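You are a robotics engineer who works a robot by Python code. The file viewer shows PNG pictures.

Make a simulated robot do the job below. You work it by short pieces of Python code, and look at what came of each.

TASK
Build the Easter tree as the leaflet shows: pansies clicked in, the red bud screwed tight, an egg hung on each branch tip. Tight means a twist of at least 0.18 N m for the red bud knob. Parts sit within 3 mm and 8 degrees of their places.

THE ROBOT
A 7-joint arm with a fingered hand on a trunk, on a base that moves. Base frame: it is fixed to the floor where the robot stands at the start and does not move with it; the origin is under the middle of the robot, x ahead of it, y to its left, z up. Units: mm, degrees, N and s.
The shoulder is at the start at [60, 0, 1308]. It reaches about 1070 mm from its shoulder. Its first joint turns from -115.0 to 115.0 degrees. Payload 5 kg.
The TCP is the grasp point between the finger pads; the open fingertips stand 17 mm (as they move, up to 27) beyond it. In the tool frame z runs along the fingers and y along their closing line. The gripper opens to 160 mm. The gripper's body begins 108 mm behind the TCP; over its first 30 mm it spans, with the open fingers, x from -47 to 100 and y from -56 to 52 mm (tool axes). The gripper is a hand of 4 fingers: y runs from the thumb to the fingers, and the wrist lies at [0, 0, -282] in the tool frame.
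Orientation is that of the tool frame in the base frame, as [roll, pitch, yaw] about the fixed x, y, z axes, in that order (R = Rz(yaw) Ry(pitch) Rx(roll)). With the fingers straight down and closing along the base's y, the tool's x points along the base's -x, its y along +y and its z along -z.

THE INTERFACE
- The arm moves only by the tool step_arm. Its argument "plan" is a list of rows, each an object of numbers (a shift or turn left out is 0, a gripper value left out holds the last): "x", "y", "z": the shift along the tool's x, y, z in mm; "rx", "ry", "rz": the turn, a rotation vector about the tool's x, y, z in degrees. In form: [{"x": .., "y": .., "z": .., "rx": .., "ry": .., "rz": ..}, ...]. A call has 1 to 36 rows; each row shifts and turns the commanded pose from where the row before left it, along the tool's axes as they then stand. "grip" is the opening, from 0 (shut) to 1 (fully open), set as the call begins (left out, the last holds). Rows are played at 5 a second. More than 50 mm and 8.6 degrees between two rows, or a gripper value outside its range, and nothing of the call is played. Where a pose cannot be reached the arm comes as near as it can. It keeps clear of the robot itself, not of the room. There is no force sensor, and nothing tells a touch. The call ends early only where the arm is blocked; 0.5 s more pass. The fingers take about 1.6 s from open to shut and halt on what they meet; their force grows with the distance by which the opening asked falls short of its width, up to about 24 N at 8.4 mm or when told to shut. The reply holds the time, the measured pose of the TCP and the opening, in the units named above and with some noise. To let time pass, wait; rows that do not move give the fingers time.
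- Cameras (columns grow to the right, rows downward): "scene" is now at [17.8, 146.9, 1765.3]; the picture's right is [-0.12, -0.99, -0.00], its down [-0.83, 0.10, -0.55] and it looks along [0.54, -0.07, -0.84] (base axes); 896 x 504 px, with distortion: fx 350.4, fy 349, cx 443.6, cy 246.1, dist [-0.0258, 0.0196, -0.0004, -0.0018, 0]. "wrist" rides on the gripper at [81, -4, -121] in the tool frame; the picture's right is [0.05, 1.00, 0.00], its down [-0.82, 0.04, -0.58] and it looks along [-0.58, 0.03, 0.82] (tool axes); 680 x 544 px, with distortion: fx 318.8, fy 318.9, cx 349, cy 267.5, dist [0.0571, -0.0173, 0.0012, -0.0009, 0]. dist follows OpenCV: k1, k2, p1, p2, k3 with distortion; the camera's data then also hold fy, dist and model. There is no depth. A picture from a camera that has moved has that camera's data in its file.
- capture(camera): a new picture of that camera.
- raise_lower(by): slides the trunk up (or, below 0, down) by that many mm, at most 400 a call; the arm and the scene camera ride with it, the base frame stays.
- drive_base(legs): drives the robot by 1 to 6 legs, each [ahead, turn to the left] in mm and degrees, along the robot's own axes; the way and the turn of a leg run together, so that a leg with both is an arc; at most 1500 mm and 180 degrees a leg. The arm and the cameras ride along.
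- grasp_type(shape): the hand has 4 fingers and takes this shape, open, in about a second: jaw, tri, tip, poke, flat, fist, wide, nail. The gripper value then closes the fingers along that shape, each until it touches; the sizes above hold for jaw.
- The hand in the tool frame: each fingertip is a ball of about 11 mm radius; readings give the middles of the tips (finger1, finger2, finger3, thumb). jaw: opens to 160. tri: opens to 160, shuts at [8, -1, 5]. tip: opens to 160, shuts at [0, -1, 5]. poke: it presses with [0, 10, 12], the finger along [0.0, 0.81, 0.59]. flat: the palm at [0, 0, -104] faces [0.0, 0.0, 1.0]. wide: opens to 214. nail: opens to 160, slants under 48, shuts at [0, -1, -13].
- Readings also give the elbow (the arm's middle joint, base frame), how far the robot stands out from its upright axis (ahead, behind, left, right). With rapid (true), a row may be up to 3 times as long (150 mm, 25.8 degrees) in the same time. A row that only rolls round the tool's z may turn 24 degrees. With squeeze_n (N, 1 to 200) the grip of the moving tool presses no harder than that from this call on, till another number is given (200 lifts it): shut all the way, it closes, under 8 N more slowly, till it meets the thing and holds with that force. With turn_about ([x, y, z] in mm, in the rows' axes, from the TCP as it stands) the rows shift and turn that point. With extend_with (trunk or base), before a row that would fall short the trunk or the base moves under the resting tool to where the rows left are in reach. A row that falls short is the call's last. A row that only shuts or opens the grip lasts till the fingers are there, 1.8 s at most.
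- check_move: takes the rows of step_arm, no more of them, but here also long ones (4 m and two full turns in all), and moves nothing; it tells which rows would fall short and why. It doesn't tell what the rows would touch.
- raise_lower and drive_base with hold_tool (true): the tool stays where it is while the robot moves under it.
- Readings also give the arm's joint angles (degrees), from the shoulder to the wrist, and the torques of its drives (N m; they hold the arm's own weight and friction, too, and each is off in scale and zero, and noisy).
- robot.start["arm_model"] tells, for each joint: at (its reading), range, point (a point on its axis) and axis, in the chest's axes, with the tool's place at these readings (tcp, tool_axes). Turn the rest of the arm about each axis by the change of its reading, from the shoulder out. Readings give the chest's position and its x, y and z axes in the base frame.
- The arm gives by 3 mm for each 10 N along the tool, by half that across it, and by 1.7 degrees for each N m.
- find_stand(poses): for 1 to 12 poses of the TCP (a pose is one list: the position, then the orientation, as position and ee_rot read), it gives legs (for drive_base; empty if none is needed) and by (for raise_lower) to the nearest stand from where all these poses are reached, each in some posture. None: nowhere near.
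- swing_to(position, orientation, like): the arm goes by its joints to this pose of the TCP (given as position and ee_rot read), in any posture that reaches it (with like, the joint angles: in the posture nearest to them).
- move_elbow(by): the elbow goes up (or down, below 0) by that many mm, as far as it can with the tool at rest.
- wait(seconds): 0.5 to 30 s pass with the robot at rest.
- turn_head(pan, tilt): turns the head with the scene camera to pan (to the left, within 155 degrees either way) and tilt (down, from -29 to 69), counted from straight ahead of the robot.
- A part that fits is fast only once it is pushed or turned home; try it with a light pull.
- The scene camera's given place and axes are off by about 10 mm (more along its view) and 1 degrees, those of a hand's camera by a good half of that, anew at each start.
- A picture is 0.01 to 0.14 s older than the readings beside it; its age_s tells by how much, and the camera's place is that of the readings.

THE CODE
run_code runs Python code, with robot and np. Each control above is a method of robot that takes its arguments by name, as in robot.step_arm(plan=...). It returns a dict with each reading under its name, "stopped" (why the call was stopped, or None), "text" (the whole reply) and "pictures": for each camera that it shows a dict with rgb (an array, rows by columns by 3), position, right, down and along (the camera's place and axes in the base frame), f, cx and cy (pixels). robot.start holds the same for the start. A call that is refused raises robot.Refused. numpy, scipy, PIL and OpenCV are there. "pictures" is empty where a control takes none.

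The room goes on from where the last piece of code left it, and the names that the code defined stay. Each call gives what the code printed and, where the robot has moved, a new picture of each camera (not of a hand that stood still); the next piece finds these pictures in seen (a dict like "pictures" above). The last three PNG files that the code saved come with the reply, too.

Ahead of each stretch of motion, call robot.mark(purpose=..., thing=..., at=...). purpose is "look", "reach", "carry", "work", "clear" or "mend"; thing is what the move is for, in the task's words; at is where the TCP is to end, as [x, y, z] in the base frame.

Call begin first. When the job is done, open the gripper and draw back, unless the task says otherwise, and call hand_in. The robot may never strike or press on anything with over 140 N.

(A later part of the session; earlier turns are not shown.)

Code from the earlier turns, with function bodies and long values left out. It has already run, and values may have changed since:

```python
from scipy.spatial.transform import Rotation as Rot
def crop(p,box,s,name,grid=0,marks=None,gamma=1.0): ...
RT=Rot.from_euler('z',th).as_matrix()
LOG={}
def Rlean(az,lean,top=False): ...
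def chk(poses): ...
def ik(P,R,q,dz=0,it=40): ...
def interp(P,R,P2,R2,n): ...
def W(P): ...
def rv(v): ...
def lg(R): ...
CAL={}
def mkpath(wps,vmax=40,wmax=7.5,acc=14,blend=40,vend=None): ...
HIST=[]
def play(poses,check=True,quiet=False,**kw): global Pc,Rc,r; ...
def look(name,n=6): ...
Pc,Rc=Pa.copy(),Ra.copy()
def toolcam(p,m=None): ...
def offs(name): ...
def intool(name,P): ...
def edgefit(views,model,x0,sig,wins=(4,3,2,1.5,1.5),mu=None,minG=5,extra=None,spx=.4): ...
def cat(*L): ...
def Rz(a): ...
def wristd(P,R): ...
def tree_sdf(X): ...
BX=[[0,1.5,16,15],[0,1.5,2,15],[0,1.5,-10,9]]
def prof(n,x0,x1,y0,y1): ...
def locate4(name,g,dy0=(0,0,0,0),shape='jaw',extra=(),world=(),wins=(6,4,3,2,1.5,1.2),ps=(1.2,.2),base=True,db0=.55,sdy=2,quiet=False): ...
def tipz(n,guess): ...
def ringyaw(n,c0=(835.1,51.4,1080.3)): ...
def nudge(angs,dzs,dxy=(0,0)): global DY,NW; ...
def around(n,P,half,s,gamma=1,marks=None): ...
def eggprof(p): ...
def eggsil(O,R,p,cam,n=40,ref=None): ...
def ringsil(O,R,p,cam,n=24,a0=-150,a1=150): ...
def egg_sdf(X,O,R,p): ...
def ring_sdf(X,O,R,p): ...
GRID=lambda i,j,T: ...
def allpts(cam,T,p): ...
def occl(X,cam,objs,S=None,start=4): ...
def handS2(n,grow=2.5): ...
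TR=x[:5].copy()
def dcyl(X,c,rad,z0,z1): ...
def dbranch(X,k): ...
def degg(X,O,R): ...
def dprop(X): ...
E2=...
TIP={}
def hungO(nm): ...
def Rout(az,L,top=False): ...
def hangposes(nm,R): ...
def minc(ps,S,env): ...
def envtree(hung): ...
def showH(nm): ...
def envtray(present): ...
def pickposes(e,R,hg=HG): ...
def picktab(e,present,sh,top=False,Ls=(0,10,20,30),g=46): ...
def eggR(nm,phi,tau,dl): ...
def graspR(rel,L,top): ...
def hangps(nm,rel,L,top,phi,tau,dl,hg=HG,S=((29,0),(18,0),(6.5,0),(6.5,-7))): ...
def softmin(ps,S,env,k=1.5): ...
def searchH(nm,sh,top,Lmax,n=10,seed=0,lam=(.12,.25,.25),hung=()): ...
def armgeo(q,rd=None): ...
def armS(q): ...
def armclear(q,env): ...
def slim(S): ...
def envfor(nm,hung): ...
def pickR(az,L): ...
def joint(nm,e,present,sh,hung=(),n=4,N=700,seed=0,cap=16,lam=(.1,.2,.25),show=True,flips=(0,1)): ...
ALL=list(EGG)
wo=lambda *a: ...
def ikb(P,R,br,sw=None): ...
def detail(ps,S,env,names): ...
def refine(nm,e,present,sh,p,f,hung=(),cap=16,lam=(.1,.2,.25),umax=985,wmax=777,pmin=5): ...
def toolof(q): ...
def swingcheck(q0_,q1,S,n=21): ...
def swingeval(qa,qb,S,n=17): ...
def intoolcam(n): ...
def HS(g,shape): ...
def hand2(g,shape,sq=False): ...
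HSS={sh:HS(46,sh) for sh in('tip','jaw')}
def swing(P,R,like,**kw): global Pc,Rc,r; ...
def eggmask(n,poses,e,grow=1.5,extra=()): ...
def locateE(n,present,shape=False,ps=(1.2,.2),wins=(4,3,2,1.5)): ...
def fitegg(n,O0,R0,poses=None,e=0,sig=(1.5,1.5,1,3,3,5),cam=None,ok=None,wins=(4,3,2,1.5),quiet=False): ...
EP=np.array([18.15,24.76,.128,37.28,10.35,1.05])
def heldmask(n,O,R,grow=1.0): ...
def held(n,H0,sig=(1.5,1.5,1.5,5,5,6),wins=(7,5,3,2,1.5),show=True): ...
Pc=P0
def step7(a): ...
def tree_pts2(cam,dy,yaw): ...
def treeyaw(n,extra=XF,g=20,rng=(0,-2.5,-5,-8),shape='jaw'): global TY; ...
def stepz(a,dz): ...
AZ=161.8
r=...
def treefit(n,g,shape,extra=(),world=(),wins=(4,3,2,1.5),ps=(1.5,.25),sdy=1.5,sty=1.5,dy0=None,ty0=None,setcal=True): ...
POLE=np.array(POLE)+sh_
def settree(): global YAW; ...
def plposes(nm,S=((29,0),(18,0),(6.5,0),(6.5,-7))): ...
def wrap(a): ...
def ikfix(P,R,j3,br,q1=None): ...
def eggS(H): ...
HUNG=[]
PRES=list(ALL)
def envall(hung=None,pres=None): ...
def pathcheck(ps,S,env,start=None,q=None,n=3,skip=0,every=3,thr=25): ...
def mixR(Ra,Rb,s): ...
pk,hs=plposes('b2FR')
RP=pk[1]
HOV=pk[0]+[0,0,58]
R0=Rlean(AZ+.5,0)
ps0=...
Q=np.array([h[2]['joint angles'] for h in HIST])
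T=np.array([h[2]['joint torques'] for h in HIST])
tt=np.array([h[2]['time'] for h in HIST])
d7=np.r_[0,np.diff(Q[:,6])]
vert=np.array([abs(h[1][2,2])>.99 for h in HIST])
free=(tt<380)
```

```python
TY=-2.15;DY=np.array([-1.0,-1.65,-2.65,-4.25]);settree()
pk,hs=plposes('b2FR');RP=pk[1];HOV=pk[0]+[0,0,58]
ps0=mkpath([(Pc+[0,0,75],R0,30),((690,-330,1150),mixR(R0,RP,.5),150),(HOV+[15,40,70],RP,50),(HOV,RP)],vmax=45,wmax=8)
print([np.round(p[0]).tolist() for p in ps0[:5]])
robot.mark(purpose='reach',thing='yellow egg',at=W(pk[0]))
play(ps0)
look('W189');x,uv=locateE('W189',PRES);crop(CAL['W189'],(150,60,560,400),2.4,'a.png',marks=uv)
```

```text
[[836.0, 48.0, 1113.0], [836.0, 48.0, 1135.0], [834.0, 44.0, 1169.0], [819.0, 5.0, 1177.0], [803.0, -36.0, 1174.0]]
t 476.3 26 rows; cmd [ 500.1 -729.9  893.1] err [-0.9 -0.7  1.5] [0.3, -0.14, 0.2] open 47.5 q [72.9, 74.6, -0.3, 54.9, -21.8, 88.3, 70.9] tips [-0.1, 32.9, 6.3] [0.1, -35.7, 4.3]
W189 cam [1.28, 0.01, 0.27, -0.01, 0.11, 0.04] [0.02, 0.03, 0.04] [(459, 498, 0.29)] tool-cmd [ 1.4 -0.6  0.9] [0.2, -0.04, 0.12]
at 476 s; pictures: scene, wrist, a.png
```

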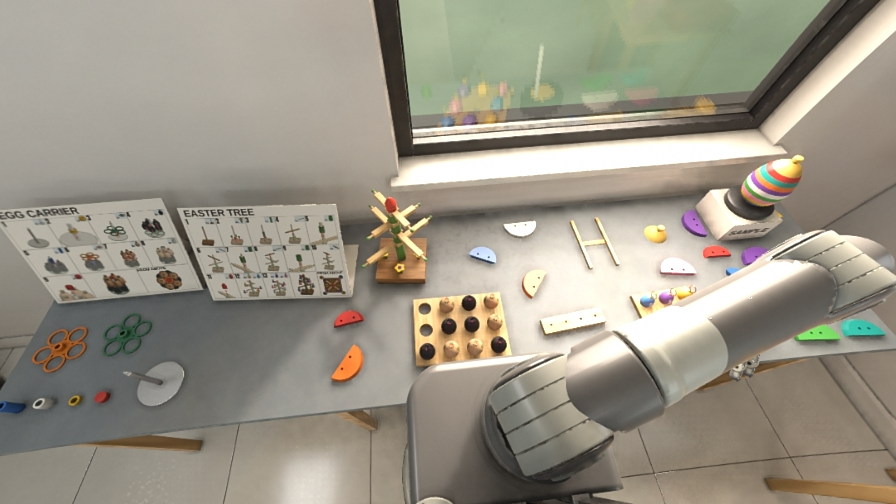

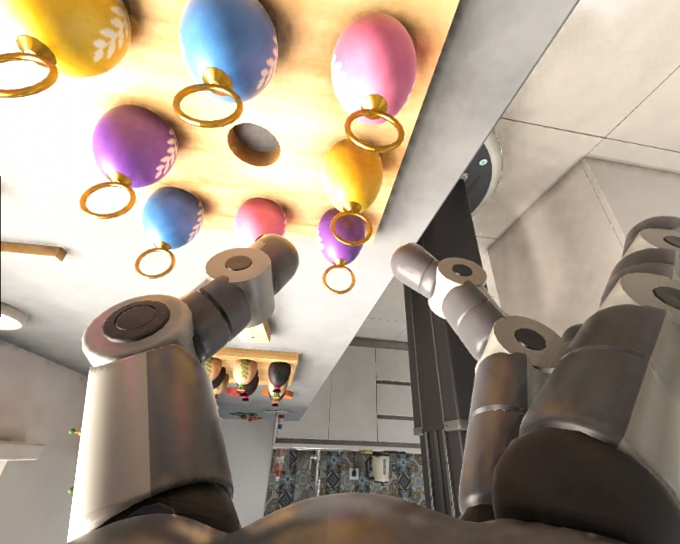

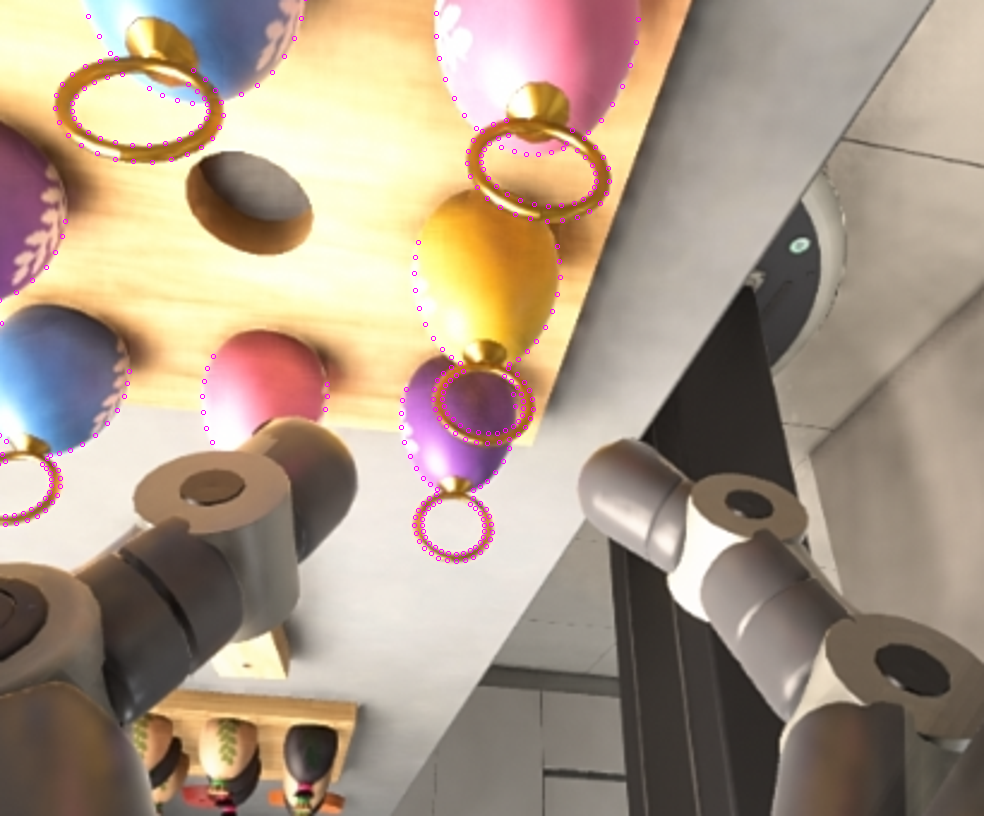

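```python
poses={e:(GRID(*e,TR),Rz(TR[3])) for e in PRES}
He,uv=fitegg('W189',*poses[(0,1)],poses=poses,e=(0,1))
print('bud in tool',intool('W188',np.r_[POLE,1100]))
for h in HIST:
    if 428<h[2]['time']<432: print(h[2]['time'],h[2]['fingertips'],h[2]['opening'])
print('egg in tool now',intool('W189',He[0]), 'at pick',intool('W189',He[0]+[0,0,58]))
```

```text
egg [0.71, -1.08, 1.23, -0.18, -0.93, 0.37] [0.1, 0.37, 0.34, 0.35, 0.15, 0.71] [(67, 67, 0.25)]
bud in tool [ 0.  -1.7  6.7]
428.3 [[29.8, 33.3, 6.3], [-0.3, 34.5, 6.2], [-28.9, 33.4, 5.9], [0.4, -34.7, 4.3]] 45.7
429.6 [[29.7, 24.6, 5.9], [0.4, 28.8, 6.0], [-30.1, 26.7, 5.9], [-0.2, -27.7, 3.7]] 32.6
431.5 [[29.7, 24.6, 5.9], [-0.1, 26.7, 7.3], [-30.0, 26.0, 6.4], [-0.4, -28.5, 5.0]] 30.2
egg in tool now [25.1  1.9 60.3] at pick [1.5 1.8 7.3]
at 476 s; pictures: none, as the robot has not moved
```

```python
def dopick(nm,n,de=(0,0,0)):
    pk,hs=plposes(nm);o,a=offs(n);P=pk[0]+np.array(de)-o
    play(mkpath([(P+[0,0,25],pk[1],10),(P,pk[1])],vmax=25,acc=10),check=False)
    play([(Pc,Rc)],grip=28/160,squeeze_n=4,check=False);print(r['fingertips'])
    return pk
pk=dopick('b2FR','W189',(.5,-.3,.3))
look('W190');H0=(pk[1].T@(GRID(0,1,TR)-pk[0]),pk[1].T@Rz(TR[3]));print(H0[0]);H=held('W190',H0,wins=(4,3,2,1.5))
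```

```text
t 478.0 6 rows; cmd [ 499.1 -729.6  834.5] err [-1.3 -0.6 -0.3] [0.1, -0.17, 0.2] open 47.5 q [72.8, 82.1, -0.7, 48.9, -20.5, 86.3, 71.3] tips [-0.1, 32.9, 6.3] [0.1, -35.7, 4.3]
t 479.3 1 rows; cmd [ 499.1 -729.6  834.5] err [-1.4 -0.6 -0.3] [0.0, -0.18, 0.2] open 34.3 q [72.8, 82.1, -0.7, 49.0, -20.5, 86.2, 71.3] tips [-0.3, 27.6, 5.9] [-0.1, -28.1, 4.2]
[[30.3, 113.3, -4.8], [-0.3, 27.6, 5.9], [-30.4, 113.9, -4.8], [-0.1, -28.1, 4.2]]
[1.2 1.  7.7]
  egg [-1.04, -0.07, -0.55, -2.7, -4.3, -7.02] [0.23, 0.07, 0.33, 0.55, 0.53, 1.27] [(55, 77, 0.59)]
  held O [0.2 0.9 7.2] ring [-12.3   1.  -27.9] axis [-0.942, 0.046, 0.334]
at 479 s; pictures: scene, wrist, b.png
```

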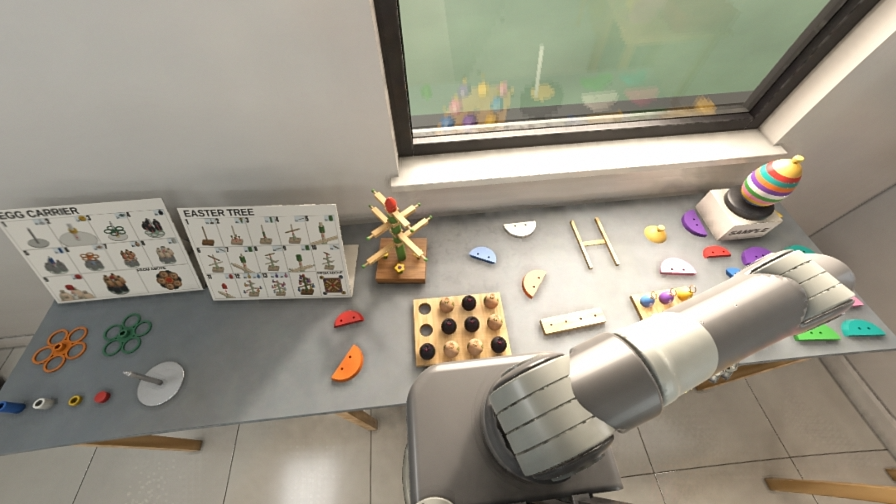

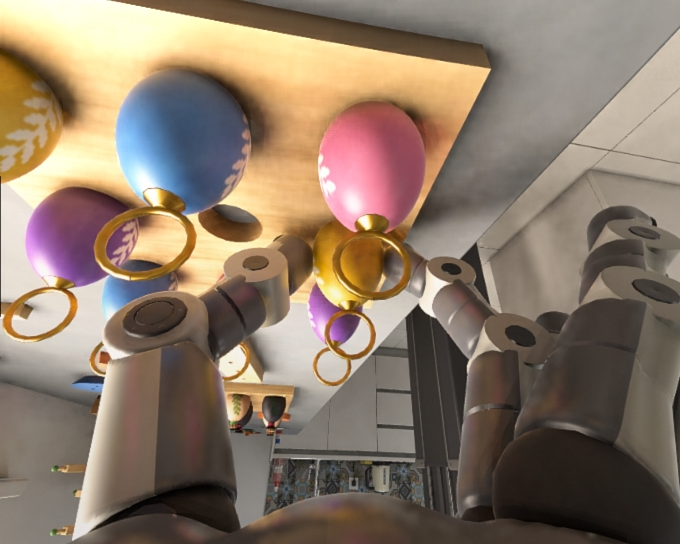

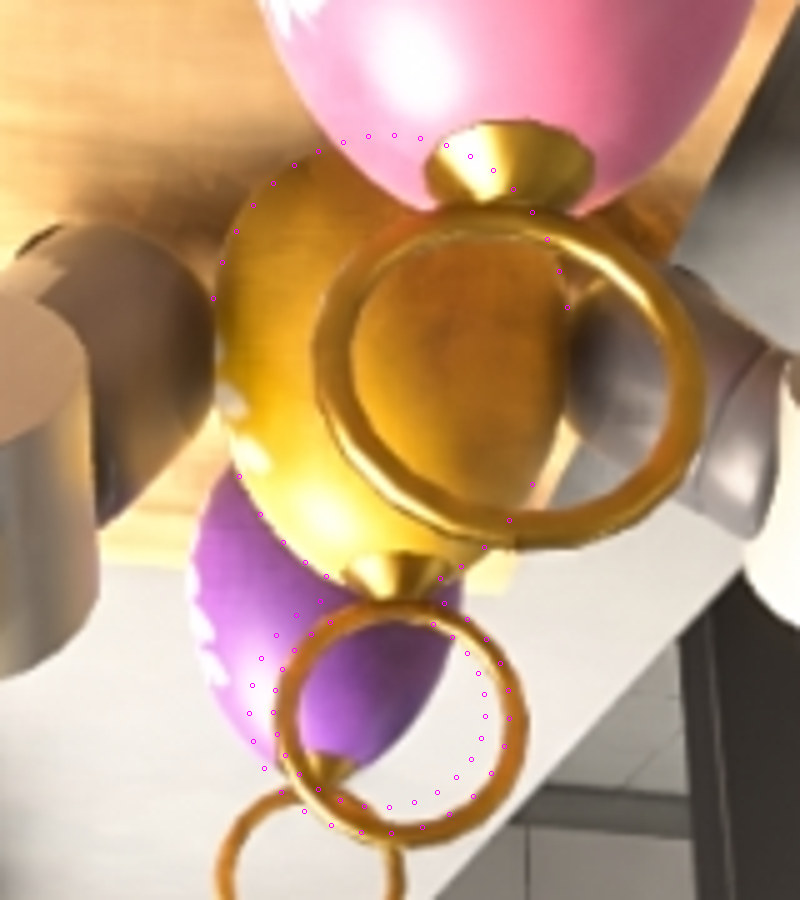

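```python
def held2(n,H0,sig=(1.5,1.5,1.5,5,5,6),show=True,span=(-5,-2.5,0,2.5,5)):
    c=toolcam(LOG[n]);best=[]
    for ax in span:
        for ay in(-6,0,6):
            R1=rv([ax,ay,0])@H0[1];ok=heldmask(n,H0[0],R1);f=lambda x:(H0[0]+x[:3],rv(x[3:])@R1)
            def m(x,i,cam):
                a,t=cat(eggsil(*f(x),EP,c),ringsil(*f(x),EP,c));return a[ok],t[ok]
            x,sd,UV,st=edgefit([dict(c)],m,np.zeros(6),sig,wins=(3,2,1.5),minG=4);best.append((st[0][0]/st[0][1]/(st[0][2]+.25),f(x),st,UV[0],sd))
    b=max(best,key=lambda a:a[0]);H=b[1]
    print('  held O',np.round(H[0],2),'ring',np.round(H[0]+H[1][:,2]*EP[3],2),'axis',np.round(H[1][:,1],3).tolist(),b[2],np.round(b[4],2).tolist())
    if show: crop(LOG[n],(270,190,430,390),4.5,'b.png',marks=b[3])
    return H
H=held2('W190',H0)
def hangpose(nm,H,s,dz=0,R=None,lat=0):
    t=TIP[nm];R=plposes(nm)[1][0][1] if R is None else R;ring=H[0]+H[1][:,2]*EP[3]
    return np.r_[POLE,t['z']+dz]+t['d']*(t['e']+s)+lat*np.cross([0,0,1],t['d'])-R@ring,R
nm='b2FR';RH=hangpose(nm,H0,36)[1];print('ring axis vs branch',np.round(RH@H0[1][:,1],3),TIP[nm]['d'])
PRE=hangpose(nm,H0,36)[0]
ps1=mkpath([(Pc+[0,0,95],RP,40),((640,-350,1010),mixR(RP,RH,.55),150),(hangpose(nm,H0,52,35,lat=45)[0],RH,40),(PRE,RH)],vmax=45,wmax=8)
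SE=np.vstack([HS(33,'tip'),eggS(H0)])
q=pathcheck(ps1,SE,envall(pres=wo((0,1))),skip=1,every=2);print(chk(ps1+[hangpose(nm,H0,6.5),hangpose(nm,H0,6.5,-7)]))
```

```text
held O [1.9 1.1 6.4] ring [-15.5   3.1 -26.6] axis [-0.884, -0.058, 0.464] [(68, 75, 0.34)] [0.19, 0.08, 0.23, 0.69, 0.58, 1.2]
ring axis vs branch [0.8 0.6 0. ] [-0.8 -0.6  0. ]
23 rows; near: {'table': (16.8, 1), 'tray': (3.9, 1), 'rods': (21.7, 1), 'g00': (24.7, 1), 'b2': (11.7, 21)}
    (0, [73, 81, -1, 50, -20, 86, 72], 741)
    (2, [73, 74, -1, 56, -21, 88, 71], 727)
    (4, [71, 61, 0, 75, -15, 79, 80], 667)
    (6, [67, 52, 1, 92, -7, 68, 91], 597)
    (8, [64, 44, 3, 107, 1, 58, 100], 530)
    (10, [59, 37, 5, 119, 11, 49, 110], 467)
    (12, [54, 32, 9, 128, 23, 38, 119], 411)
    (14, [48, 30, 16, 136, 38, 26, 128], 368)
    (16, [46, 32, 29, 140, 60, 10, 133], 343)
    (18, [53, 46, 52, 140, 72, -18, 149], 344)
    (20, [48, 56, 55, 139, 66, -33, 165], 346)
    (22, [46, 59, 55, 139, 64, -37, 169], 347)
every row is in reach
at 479 s; pictures: scene, wrist, b.png
```

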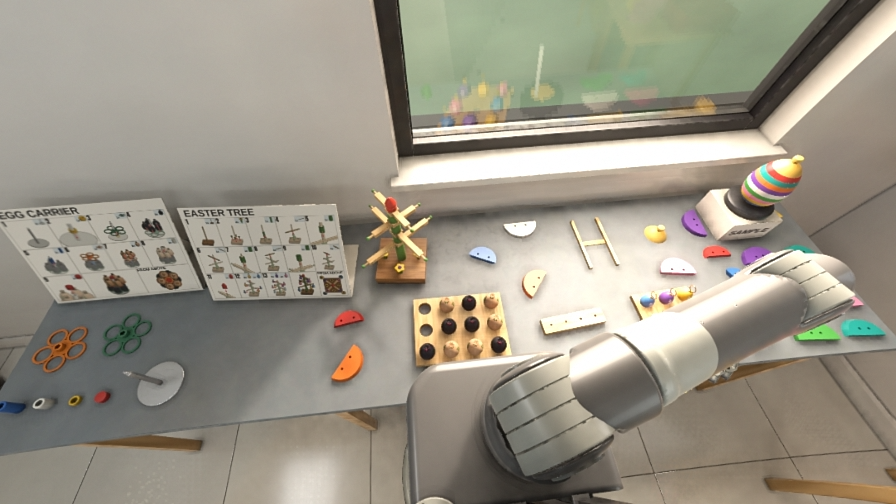

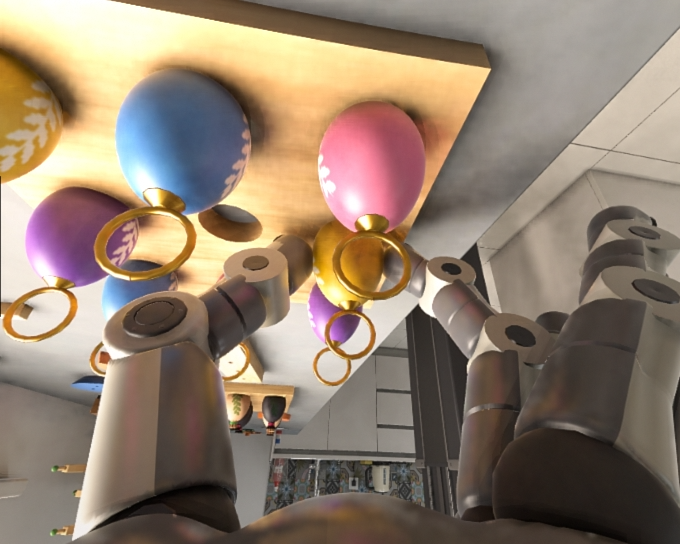

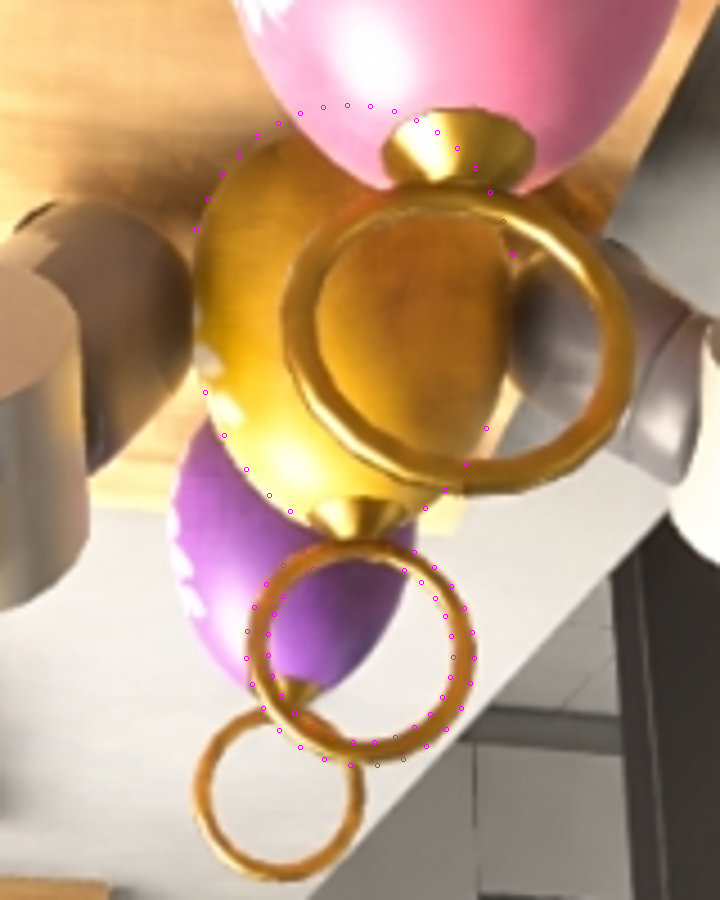

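```python
def simq(ps,q=None,start=None):
    P,R=start or (Pc,Rc);q=np.array(r['joint angles']) if q is None else q;Q=[]
    for P2,R2 in ps:
        for p,Rr in interp(np.array(P,float),R,P2,R2,3): q,e,pts=ik(p,Rr,q)
        Q.append(q.copy());P,R=P2,R2
    return np.array(Q)
t=TIP[nm];envp=envfor(nm,[])
for phi in(0,8,15,22):
  for beta in(0,12,22):
    RH=rv(-t['d']*phi)@plposes(nm)[1][0][1]
    rad=np.array([np.cos(-.4),np.sin(-.4),0]);Rv=rv(rad*beta)@mixR(RP,RH,.55)
    ps1=mkpath([(Pc+[0,0,95],RP,40),((680,-330,1010),Rv,150),(hangpose(nm,H0,52,35,RH,lat=45)[0],rv(-t['d']*beta*.5)@RH,40),hangpose(nm,H0,36,0,RH)],vmax=45,wmax=8)
    hp=[hangpose(nm,H0,s,dz,RH) for s,dz in((29,0),(18,0),(6.5,0),(6.5,-7))]
    Q=simq(ps1+hp);print(phi,beta,len(ps1),'z',np.round(RH[:,2],2),'minJ6',round(Q[:,5].min()),'end',np.round(Q[len(ps1)-1]),np.round(Q[-1]),minc(hp,HSS['tip'],envp))
```

```text
0 0 23 z [ 0.3  0.3 -0.9] minJ6 -36 end [ 45.  59.  55. 139.  63. -36. 170.] [ 41.  60.  54. 135.  66. -35. 169.] (np.float64(16.597486445525448), 'b4')
0 12 23 z [ 0.3  0.3 -0.9] minJ6 -36 end [ 45.  59.  55. 139.  64. -36. 169.] [ 41.  60.  54. 135.  66. -36. 168.] (np.float64(16.597486445525448), 'b4')
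0 22 23 z [ 0.3  0.3 -0.9] minJ6 8 end [ -8.  36.   1. 139. 136.  23.  90.] [ -9.  39.   2. 135. 137.  20.  92.] (np.float64(16.597486445525448), 'b4')
8 0 23 z [ 0.2  0.4 -0.9] minJ6 -22 end [ 46.  57.  52. 137.  68. -22. 159.] [ 41.  58.  50. 132.  71. -21. 158.] (np.float64(22.001319389223312), 'b4')
8 12 23 z [ 0.2  0.4 -0.9] minJ6 10 end [ 11.  39.  15. 137. 119.  17. 103.] [ 10.  41.  16. 132. 120.  14. 106.] (np.float64(22.001319389223312), 'b4')
8 22 23 z [ 0.2  0.4 -0.9] minJ6 9 end [ 10.  39.  14. 137. 119.  18. 104.] [  9.  41.  16. 132. 119.  15. 107.] (np.float64(22.001319389223312), 'b4')
15 0 23 z [ 0.2  0.5 -0.9] minJ6 -5 end [ 42.  52.  43. 134.  80.  -5. 142.] [ 32.  50.  36. 130.  83.   2. 141.] (np.float64(23.281409969213755), 'b2')
15 12 23 z [ 0.2  0.5 -0.9] minJ6 5 end [ 29.  45.  31. 134.  95.   8. 125.] [ 29.  48.  33. 130.  87.   5. 136.] (np.float64(23.281409969213755), 'b2')
15 22 23 z [ 0.2  0.5 -0.9] minJ6 11 end [ 24.  43.  25. 134.  93.  13. 127.] [ 22.  46.  26. 130.  89.  11. 134.] (np.float64(23.281409969213755), 'b2')
22 0 23 z [ 0.1  0.5 -0.8] minJ6 20 end [ 26.  45.  24. 131.  67.  20. 149.] [ 22.  47.  23. 127.  66.  20. 153.] (np.float64(23.340504057125862), 'b2')
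22 12 23 z [ 0.1  0.5 -0.8] minJ6 23 end [ 23.  44.  21. 131.  70.  23. 146.] [ 19.  46.  20. 127.  68.  23. 150.] (np.float64(23.340504057125862), 'b2')
22 22 23 z [ 0.1  0.5 -0.8] minJ6 25 end [ 20.  43.  18. 131.  71.  25. 144.] [ 17.  45.  17. 127.  70.  25. 148.] (np.float64(23.340504057125862), 'b2')
at 479 s; pictures: none, as the robot has not moved
```

```python
RH=rv(-t['d']*8)@plposes(nm)[1][0][1]
for beta,b2,via in((25,14,(680,-330,1010)),(20,16,(700,-300,1010)),(15,14,(700,-300,1020))):
    Rv=rv(rad*beta)@mixR(RP,RH,.55)
    ps1=mkpath([(Pc+[0,0,95],RP,40),(via,Rv,150),(hangpose(nm,H,54,35,RH,lat=45)[0],rv(-t['d']*b2)@RH,40),hangpose(nm,H,38,0,RH)],vmax=45,wmax=8)
    Q=simq(ps1);print(beta,b2,Q[:,5].round().tolist(),np.round(Q[-1]))
q=pathcheck(ps1,np.vstack([HS(33,'tip'),eggS(H)]),envall(pres=wo((0,1))),skip=1,every=3);print(chk(ps1+[hangpose(nm,H,6.5,0,RH),hangpose(nm,H,6.5,-7,RH)]))
```

```text
25 14 [86.0, 87.0, 88.0, 88.0, 87.0, 85.0, 83.0, 82.0, 80.0, 77.0, 75.0, 72.0, 67.0, 62.0, 56.0, 49.0, 43.0, 38.0, 33.0, 21.0, 10.0, 16.0, 18.0] [ 10.  39.  14. 137. 118.  18. 103.]
20 16 [86.0, 87.0, 88.0, 88.0, 85.0, 82.0, 80.0, 77.0, 75.0, 72.0, 70.0, 67.0, 63.0, 59.0, 54.0, 48.0, 43.0, 39.0, 33.0, 19.0, 9.0, 16.0, 18.0] [ 11.  39.  15. 137. 119.  18. 103.]
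15 14 [86.0, 87.0, 88.0, 87.0, 84.0, 81.0, 78.0, 75.0, 72.0, 70.0, 67.0, 64.0, 60.0, 56.0, 52.0, 46.0, 41.0, 37.0, 32.0, 19.0, 10.0, 16.0, 18.0] [ 11.  39.  14. 137. 119.  18. 103.]
23 rows; near: {'table': (18.3, 1), 'tray': (5.4, 1), 'rods': (21.7, 1), 'g02': (24.5, 1), 'b2': (14.0, 21)}
    (0, [73, 81, -1, 50, -20, 86, 72], 741)
    (3, [72, 68, -1, 63, -20, 87, 73], 706)
    (6, [67, 56, 2, 85, -10, 78, 87], 629)
    (9, [62, 48, 5, 101, 1, 70, 99], 556)
    (12, [56, 42, 10, 114, 16, 60, 110], 491)
    (15, [44, 38, 13, 125, 34, 46, 128], 431)
    (18, [27, 38, 15, 129, 53, 32, 151], 406)
    (21, [15, 39, 17, 136, 115, 16, 106], 365)
    (22, [11, 39, 14, 137, 119, 18, 103], 362)
every row is in reach
at 479 s; pictures: scene, wrist
```

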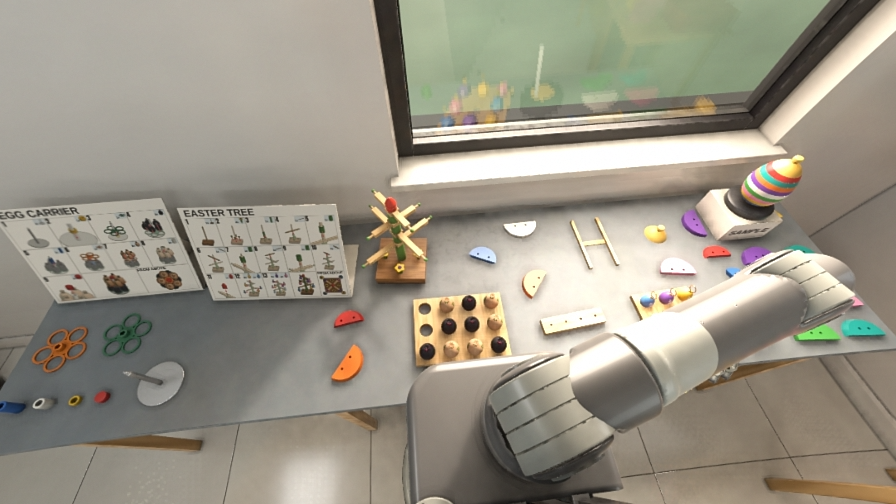

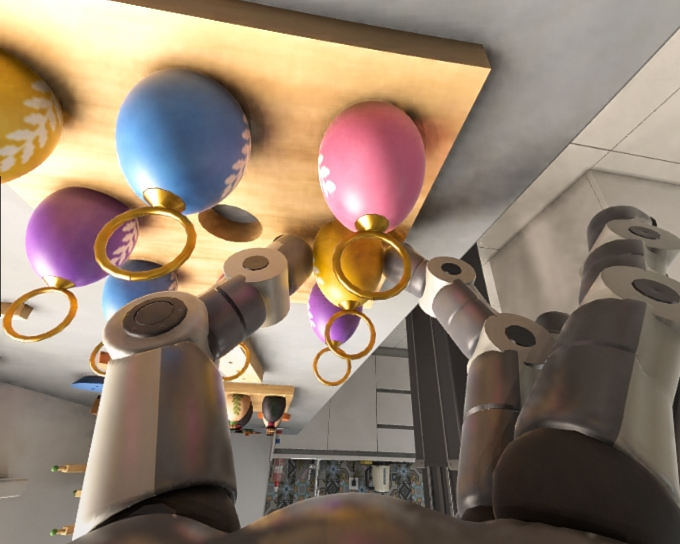

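```python
Rv=rv(rad*15)@mixR(RP,RH,.55)
ps1=mkpath([(Pc+[0,0,95],RP,40),((700,-300,1020),Rv,150),(hangpose(nm,H,54,35,RH,lat=45)[0],rv(-t['d']*12)@RH,40),hangpose(nm,H,38,0,RH)],vmax=45,wmax=8,vend=5)
Q=simq(ps1);print(len(ps1),np.round(Q[-7:]))
robot.mark(purpose='carry',thing='yellow egg',at=W(hangpose(nm,H,6.5,-7,RH)[0]))
play(ps1);PRES=wo((0,1))
look('W191');H=held2('W191',H);crop(CAL['W191'],(150,60,560,480),2.2,'a.png')
```

```text
25 [[ 29.  37.  15. 130.  51.  32. 148.]
 [ 26.  38.  17. 131.  57.  27. 151.]
 [ 26.  39.  22. 133.  68.  18. 147.]
 [ 33.  43.  33. 135.  92.   5. 127.]
 [ 21.  40.  22. 136. 112.  13. 109.]
 [ 14.  39.  17. 137. 118.  16. 104.]
 [ 12.  39.  15. 137. 120.  17. 102.]]
t 484.9 25 rows; cmd [714.5 -38.6 946.5] err [-0.4 -1.9  0.6] [0.04, -0.27, -0.09] open 33.9 q [50.3, 60.9, 54.9, 136.8, 70.9, -26.6, 155.3] tips [-0.1, 26.4, 6.3] [-0.1, -28.1, 4.2]
  held O [1.3 0.9 6.8] ring [-14.3   3.2 -27. ] axis [-0.903, -0.133, 0.409] [(75, 75, 0.38)] [0.18, 0.06, 0.27, 0.55, 0.53, 0.97]
at 485 s; pictures: scene, wrist, b.png, a.png
```

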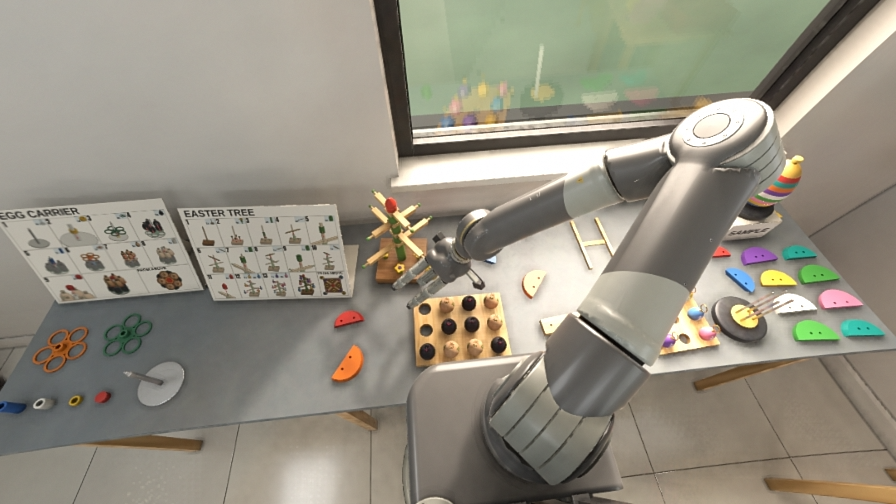

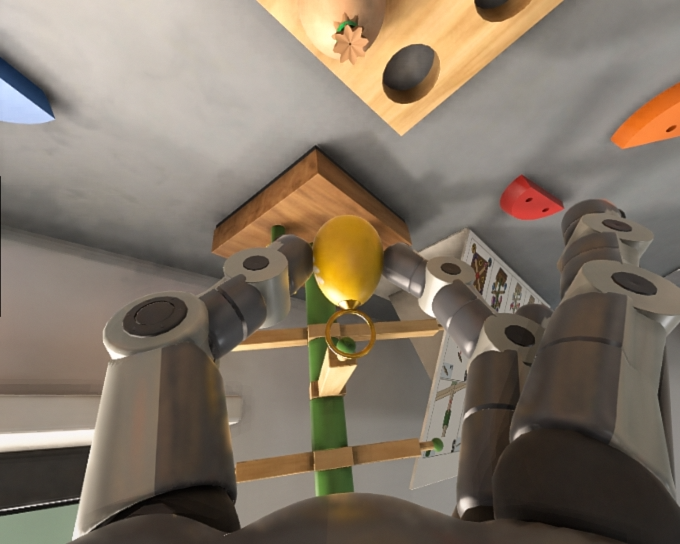

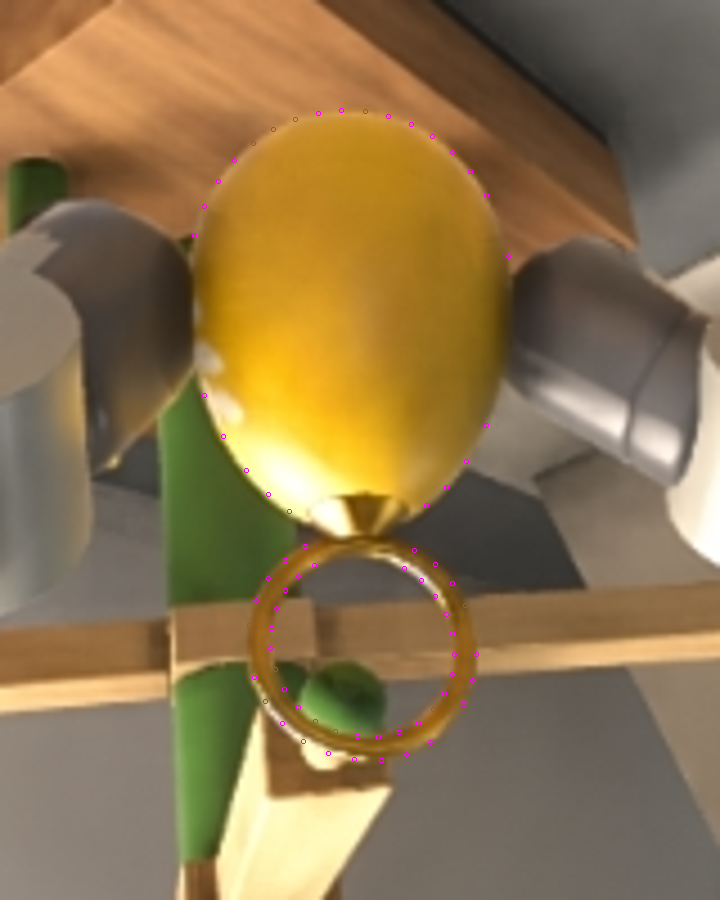

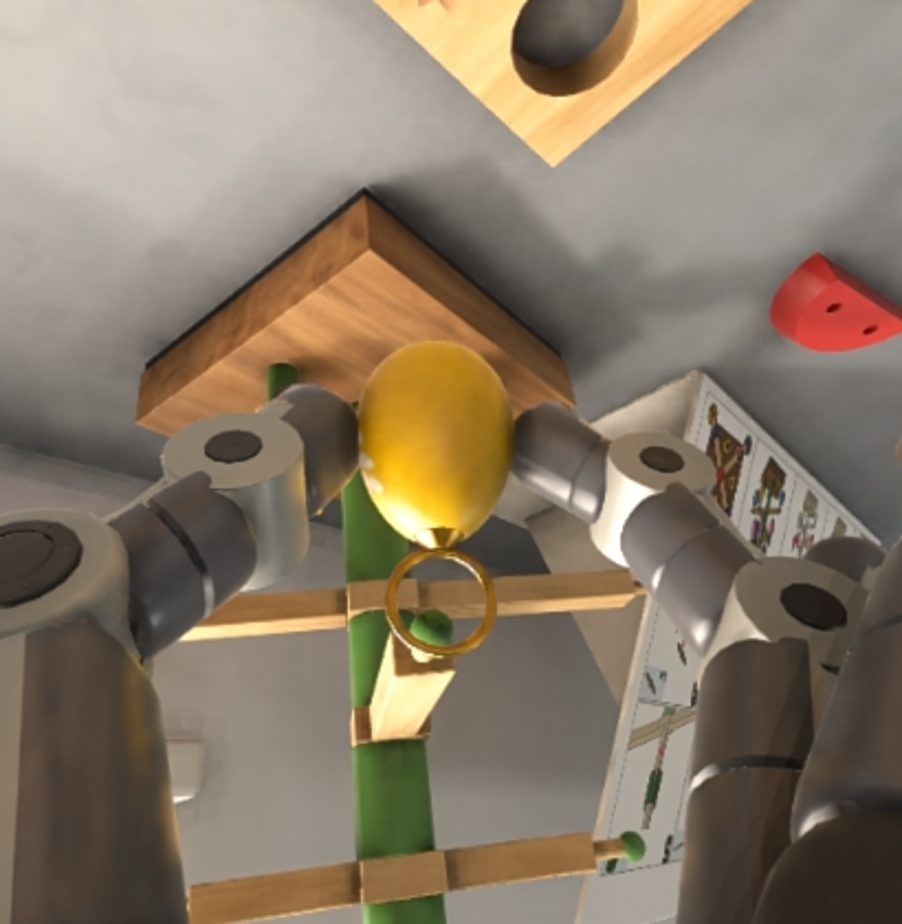

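```python
def tipfit(n,nm,H,g=33,sh='tip',hung=(),show=True,wins=(5,3,2,1.5)):
    wd=[eggS(hungO(h)) for h in hung]
    x,uv=treefit(n,g,sh,extra=[eggS(H)+[0,0,0,.7]] if H is not None else (),world=np.vstack(wd) if wd else (),sdy=.25,sty=.25,wins=wins)
    P,R=CAL[n]['tool'];t=TIP[nm];B=np.array([t['d'],np.cross([0,0,1],t['d']),[0,0,1]])
    if H is not None:
        ring=P+R@(H[0]+H[1][:,2]*EP[3]);d=B@(ring-np.r_[POLE,t['z']]-t['d']*t['e']);print('  ring (s,lat,dz)',np.round(d,2),'axis',np.round(B@R@H[1][:,1],2),'egg up',np.round(B@R@H[1][:,2],2))
    if show: crop(CAL[n],(150,60,560,485),2.3,'a.png',marks=uv)
    return x
x=tipfit('W191',nm,H)
```

```text
W191 [-0.33, -0.09, 0.26, -0.03, -0.07, -0.0, -2.06] branch [-3.1, -3.78, -4.56, -6.31] [(171, 202, 0.24)] tool-cmd [-0.2 -1.5  0.6]
  ring (s,lat,dz) [40.5  0.9  0.6] axis [-1.   0.1 -0. ] egg up [-0.   0.1  1. ]
at 485 s; pictures: a.png
```

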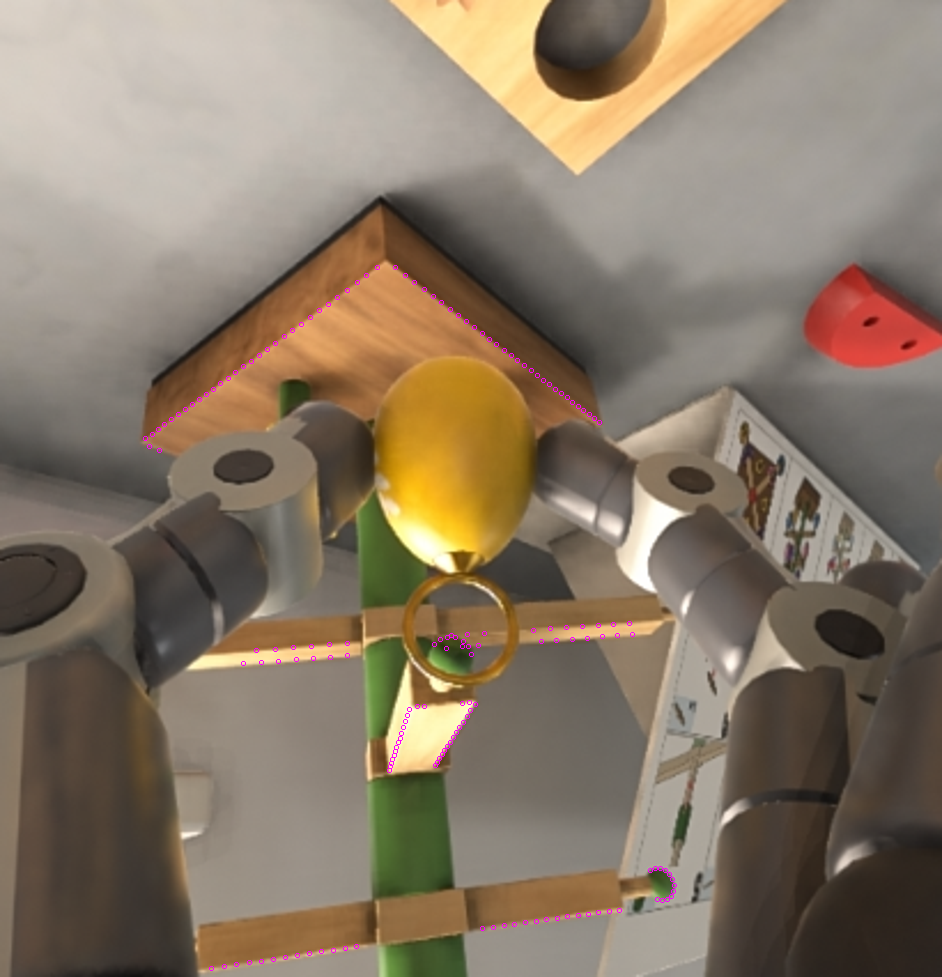

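```python
def ringrel(n,nm,H):
    P,R=CAL[n]['tool'];t=TIP[nm];B=np.array([t['d'],np.cross([0,0,1],t['d']),[0,0,1]]);return B@(P+R@(H[0]+H[1][:,2]*EP[3])-np.r_[POLE,t['z']]-t['d']*t['e']),B
def threadps(n,nm,H,S=((34,0),(26,0),(18,0),(11,0),(7.2,-.8),(6.4,-3.8),(6.3,-6.2))):
    d,B=ringrel(n,nm,H);P0=LOG[n]['cmd'][0];return [(P0+(np.array([s,0,z])-d)@B,Rc) for s,z in S if s<d[0]-2]
ps2=threadps('W191',nm,H);print([np.round(p[0],1).tolist() for p in ps2])
play(ps2)
look('W192');H2=held2('W192',H,span=(-2.5,0,2.5));x=tipfit('W192',nm,H2)
```

```text
[[719.2, -34.0, 945.9], [725.6, -29.3, 945.9], [732.1, -24.5, 945.9], [737.7, -20.4, 945.9], [740.8, -18.1, 945.1], [741.4, -17.7, 942.1], [741.5, -17.6, 939.7]]
t 486.7 7 rows; cmd [741.5 -17.6 939.7] err [0.  0.3 1. ] [0.04, -0.27, 0.01] open 33.9 q [44.8, 61.6, 53.7, 131.8, 74.1, -25.8, 154.1] tips [-0.1, 26.4, 6.3] [-0.1, -28.1, 4.2]
  held O [1.2 0.9 6.8] ring [-14.4   3.4 -27. ] axis [-0.899, -0.167, 0.404] [(72, 75, 0.36)] [0.2, 0.06, 0.29, 0.5, 0.57, 0.92]
W192 [-0.36, -0.93, 0.58, 0.06, -0.08, -0.0, -2.11] branch [-3.17, -3.81, -4.75, -6.36] [(153, 194, 0.21)] tool-cmd [ 0.3 -1.5  1.5]
  ring (s,lat,dz) [ 5.9  0.1 -5.3] axis [-1.   0.1 -0. ] egg up [-0.   0.1  1. ]
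at 487 s; pictures: scene, wrist, b.png, a.png
```

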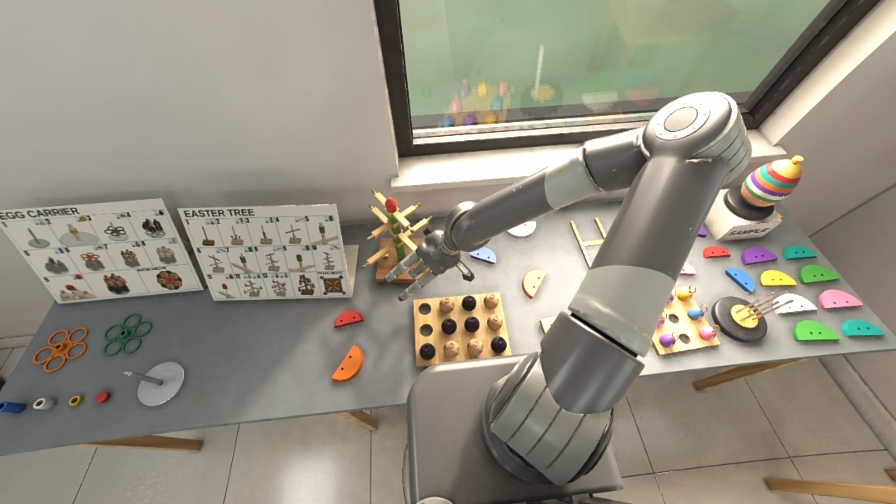

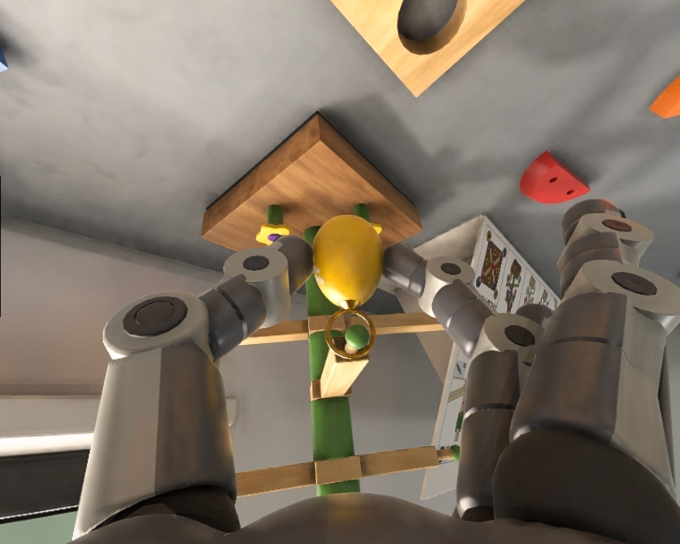

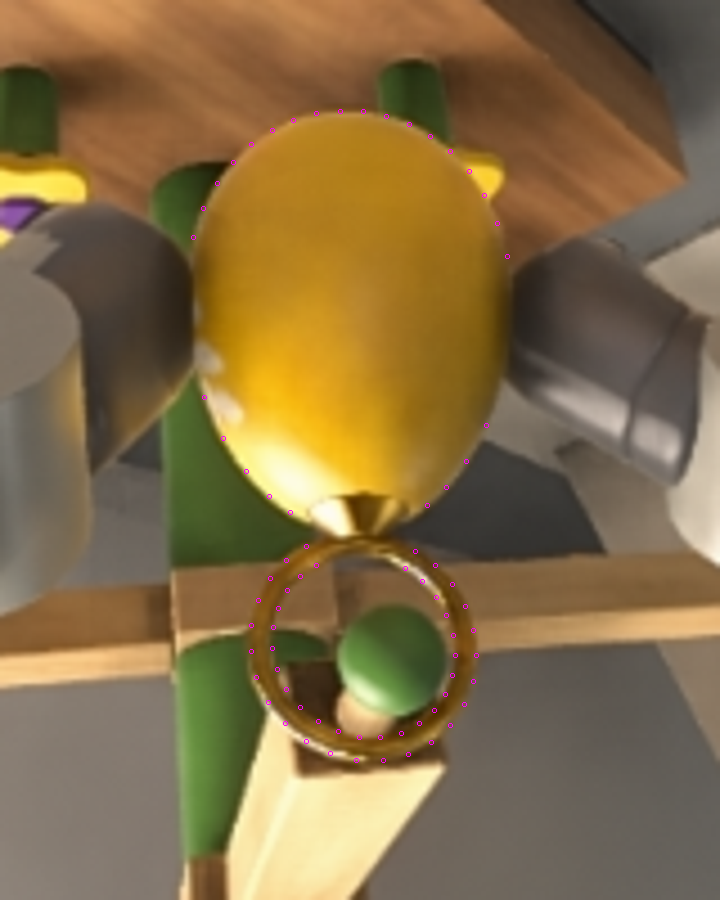

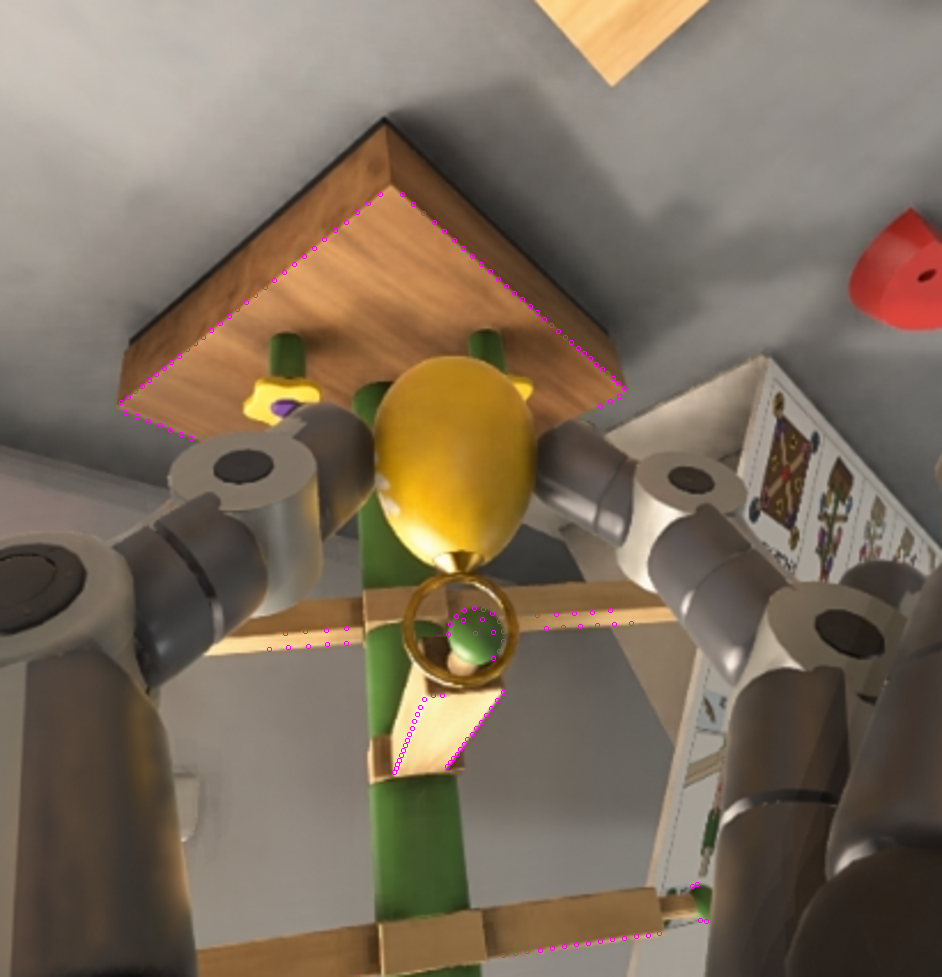

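```python
robot.mark(purpose='clear',thing='yellow egg',at=W(Pc))
play([(Pc+[0,0,-1],Rc),(Pc+[0,0,-1],Rc)],grip=54/160,check=False)
look('W193');crop(CAL['W193'],(250,180,450,400),4,'a.png');HUNG=['b2FR']
x=tipfit('W193',nm,None,g=54,hung=HUNG,show=False)
def hungfit(n,nm,show=True):
    O,R=hungO(nm);P,Rt=CAL[n]['tool'];Hh=held2(n,(Rt.T@(O-P),Rt.T@R),sig=(2,2,2,6,6,10),show=show);d,B=ringrel(n,nm,Hh);print('  hung ring',np.round(d,2),'up',np.round(B@Rt@Hh[1][:,2],2),'axis',np.round(B@Rt@Hh[1][:,1],2))
hungfit('W193',nm)
```

```text
t 488.4 2 rows; cmd [741.5 -17.6 938.7] err [ 0.  -0.7  0.8] [0.04, -0.27, 0.01] open 54.1 q [44.7, 61.8, 53.7, 131.7, 73.9, -25.8, 154.2] tips [-0.4, 37.2, 5.6] [-0.4, -40.4, 3.5]
W193 [0.6, -0.99, 0.7, 0.06, -0.01, -0.01, -2.07] branch [-3.03, -3.71, -4.59, -6.32] [(181, 226, 0.27)] tool-cmd [ 0.7 -1.5  1.3]
  held O [ 0.4 -0.7  6.2] ring [-14.9   3.8 -27.5] axis [0.908, 0.135, -0.396] [(81, 81, 0.33)] [0.17, 0.05, 0.25, 0.46, 0.54, 0.88]
  hung ring [ 5.3  0.  -5.7] up [0. 0. 1.] axis [ 1.  -0.1 -0. ]
at 488 s; pictures: scene, wrist, a.png, b.png
```

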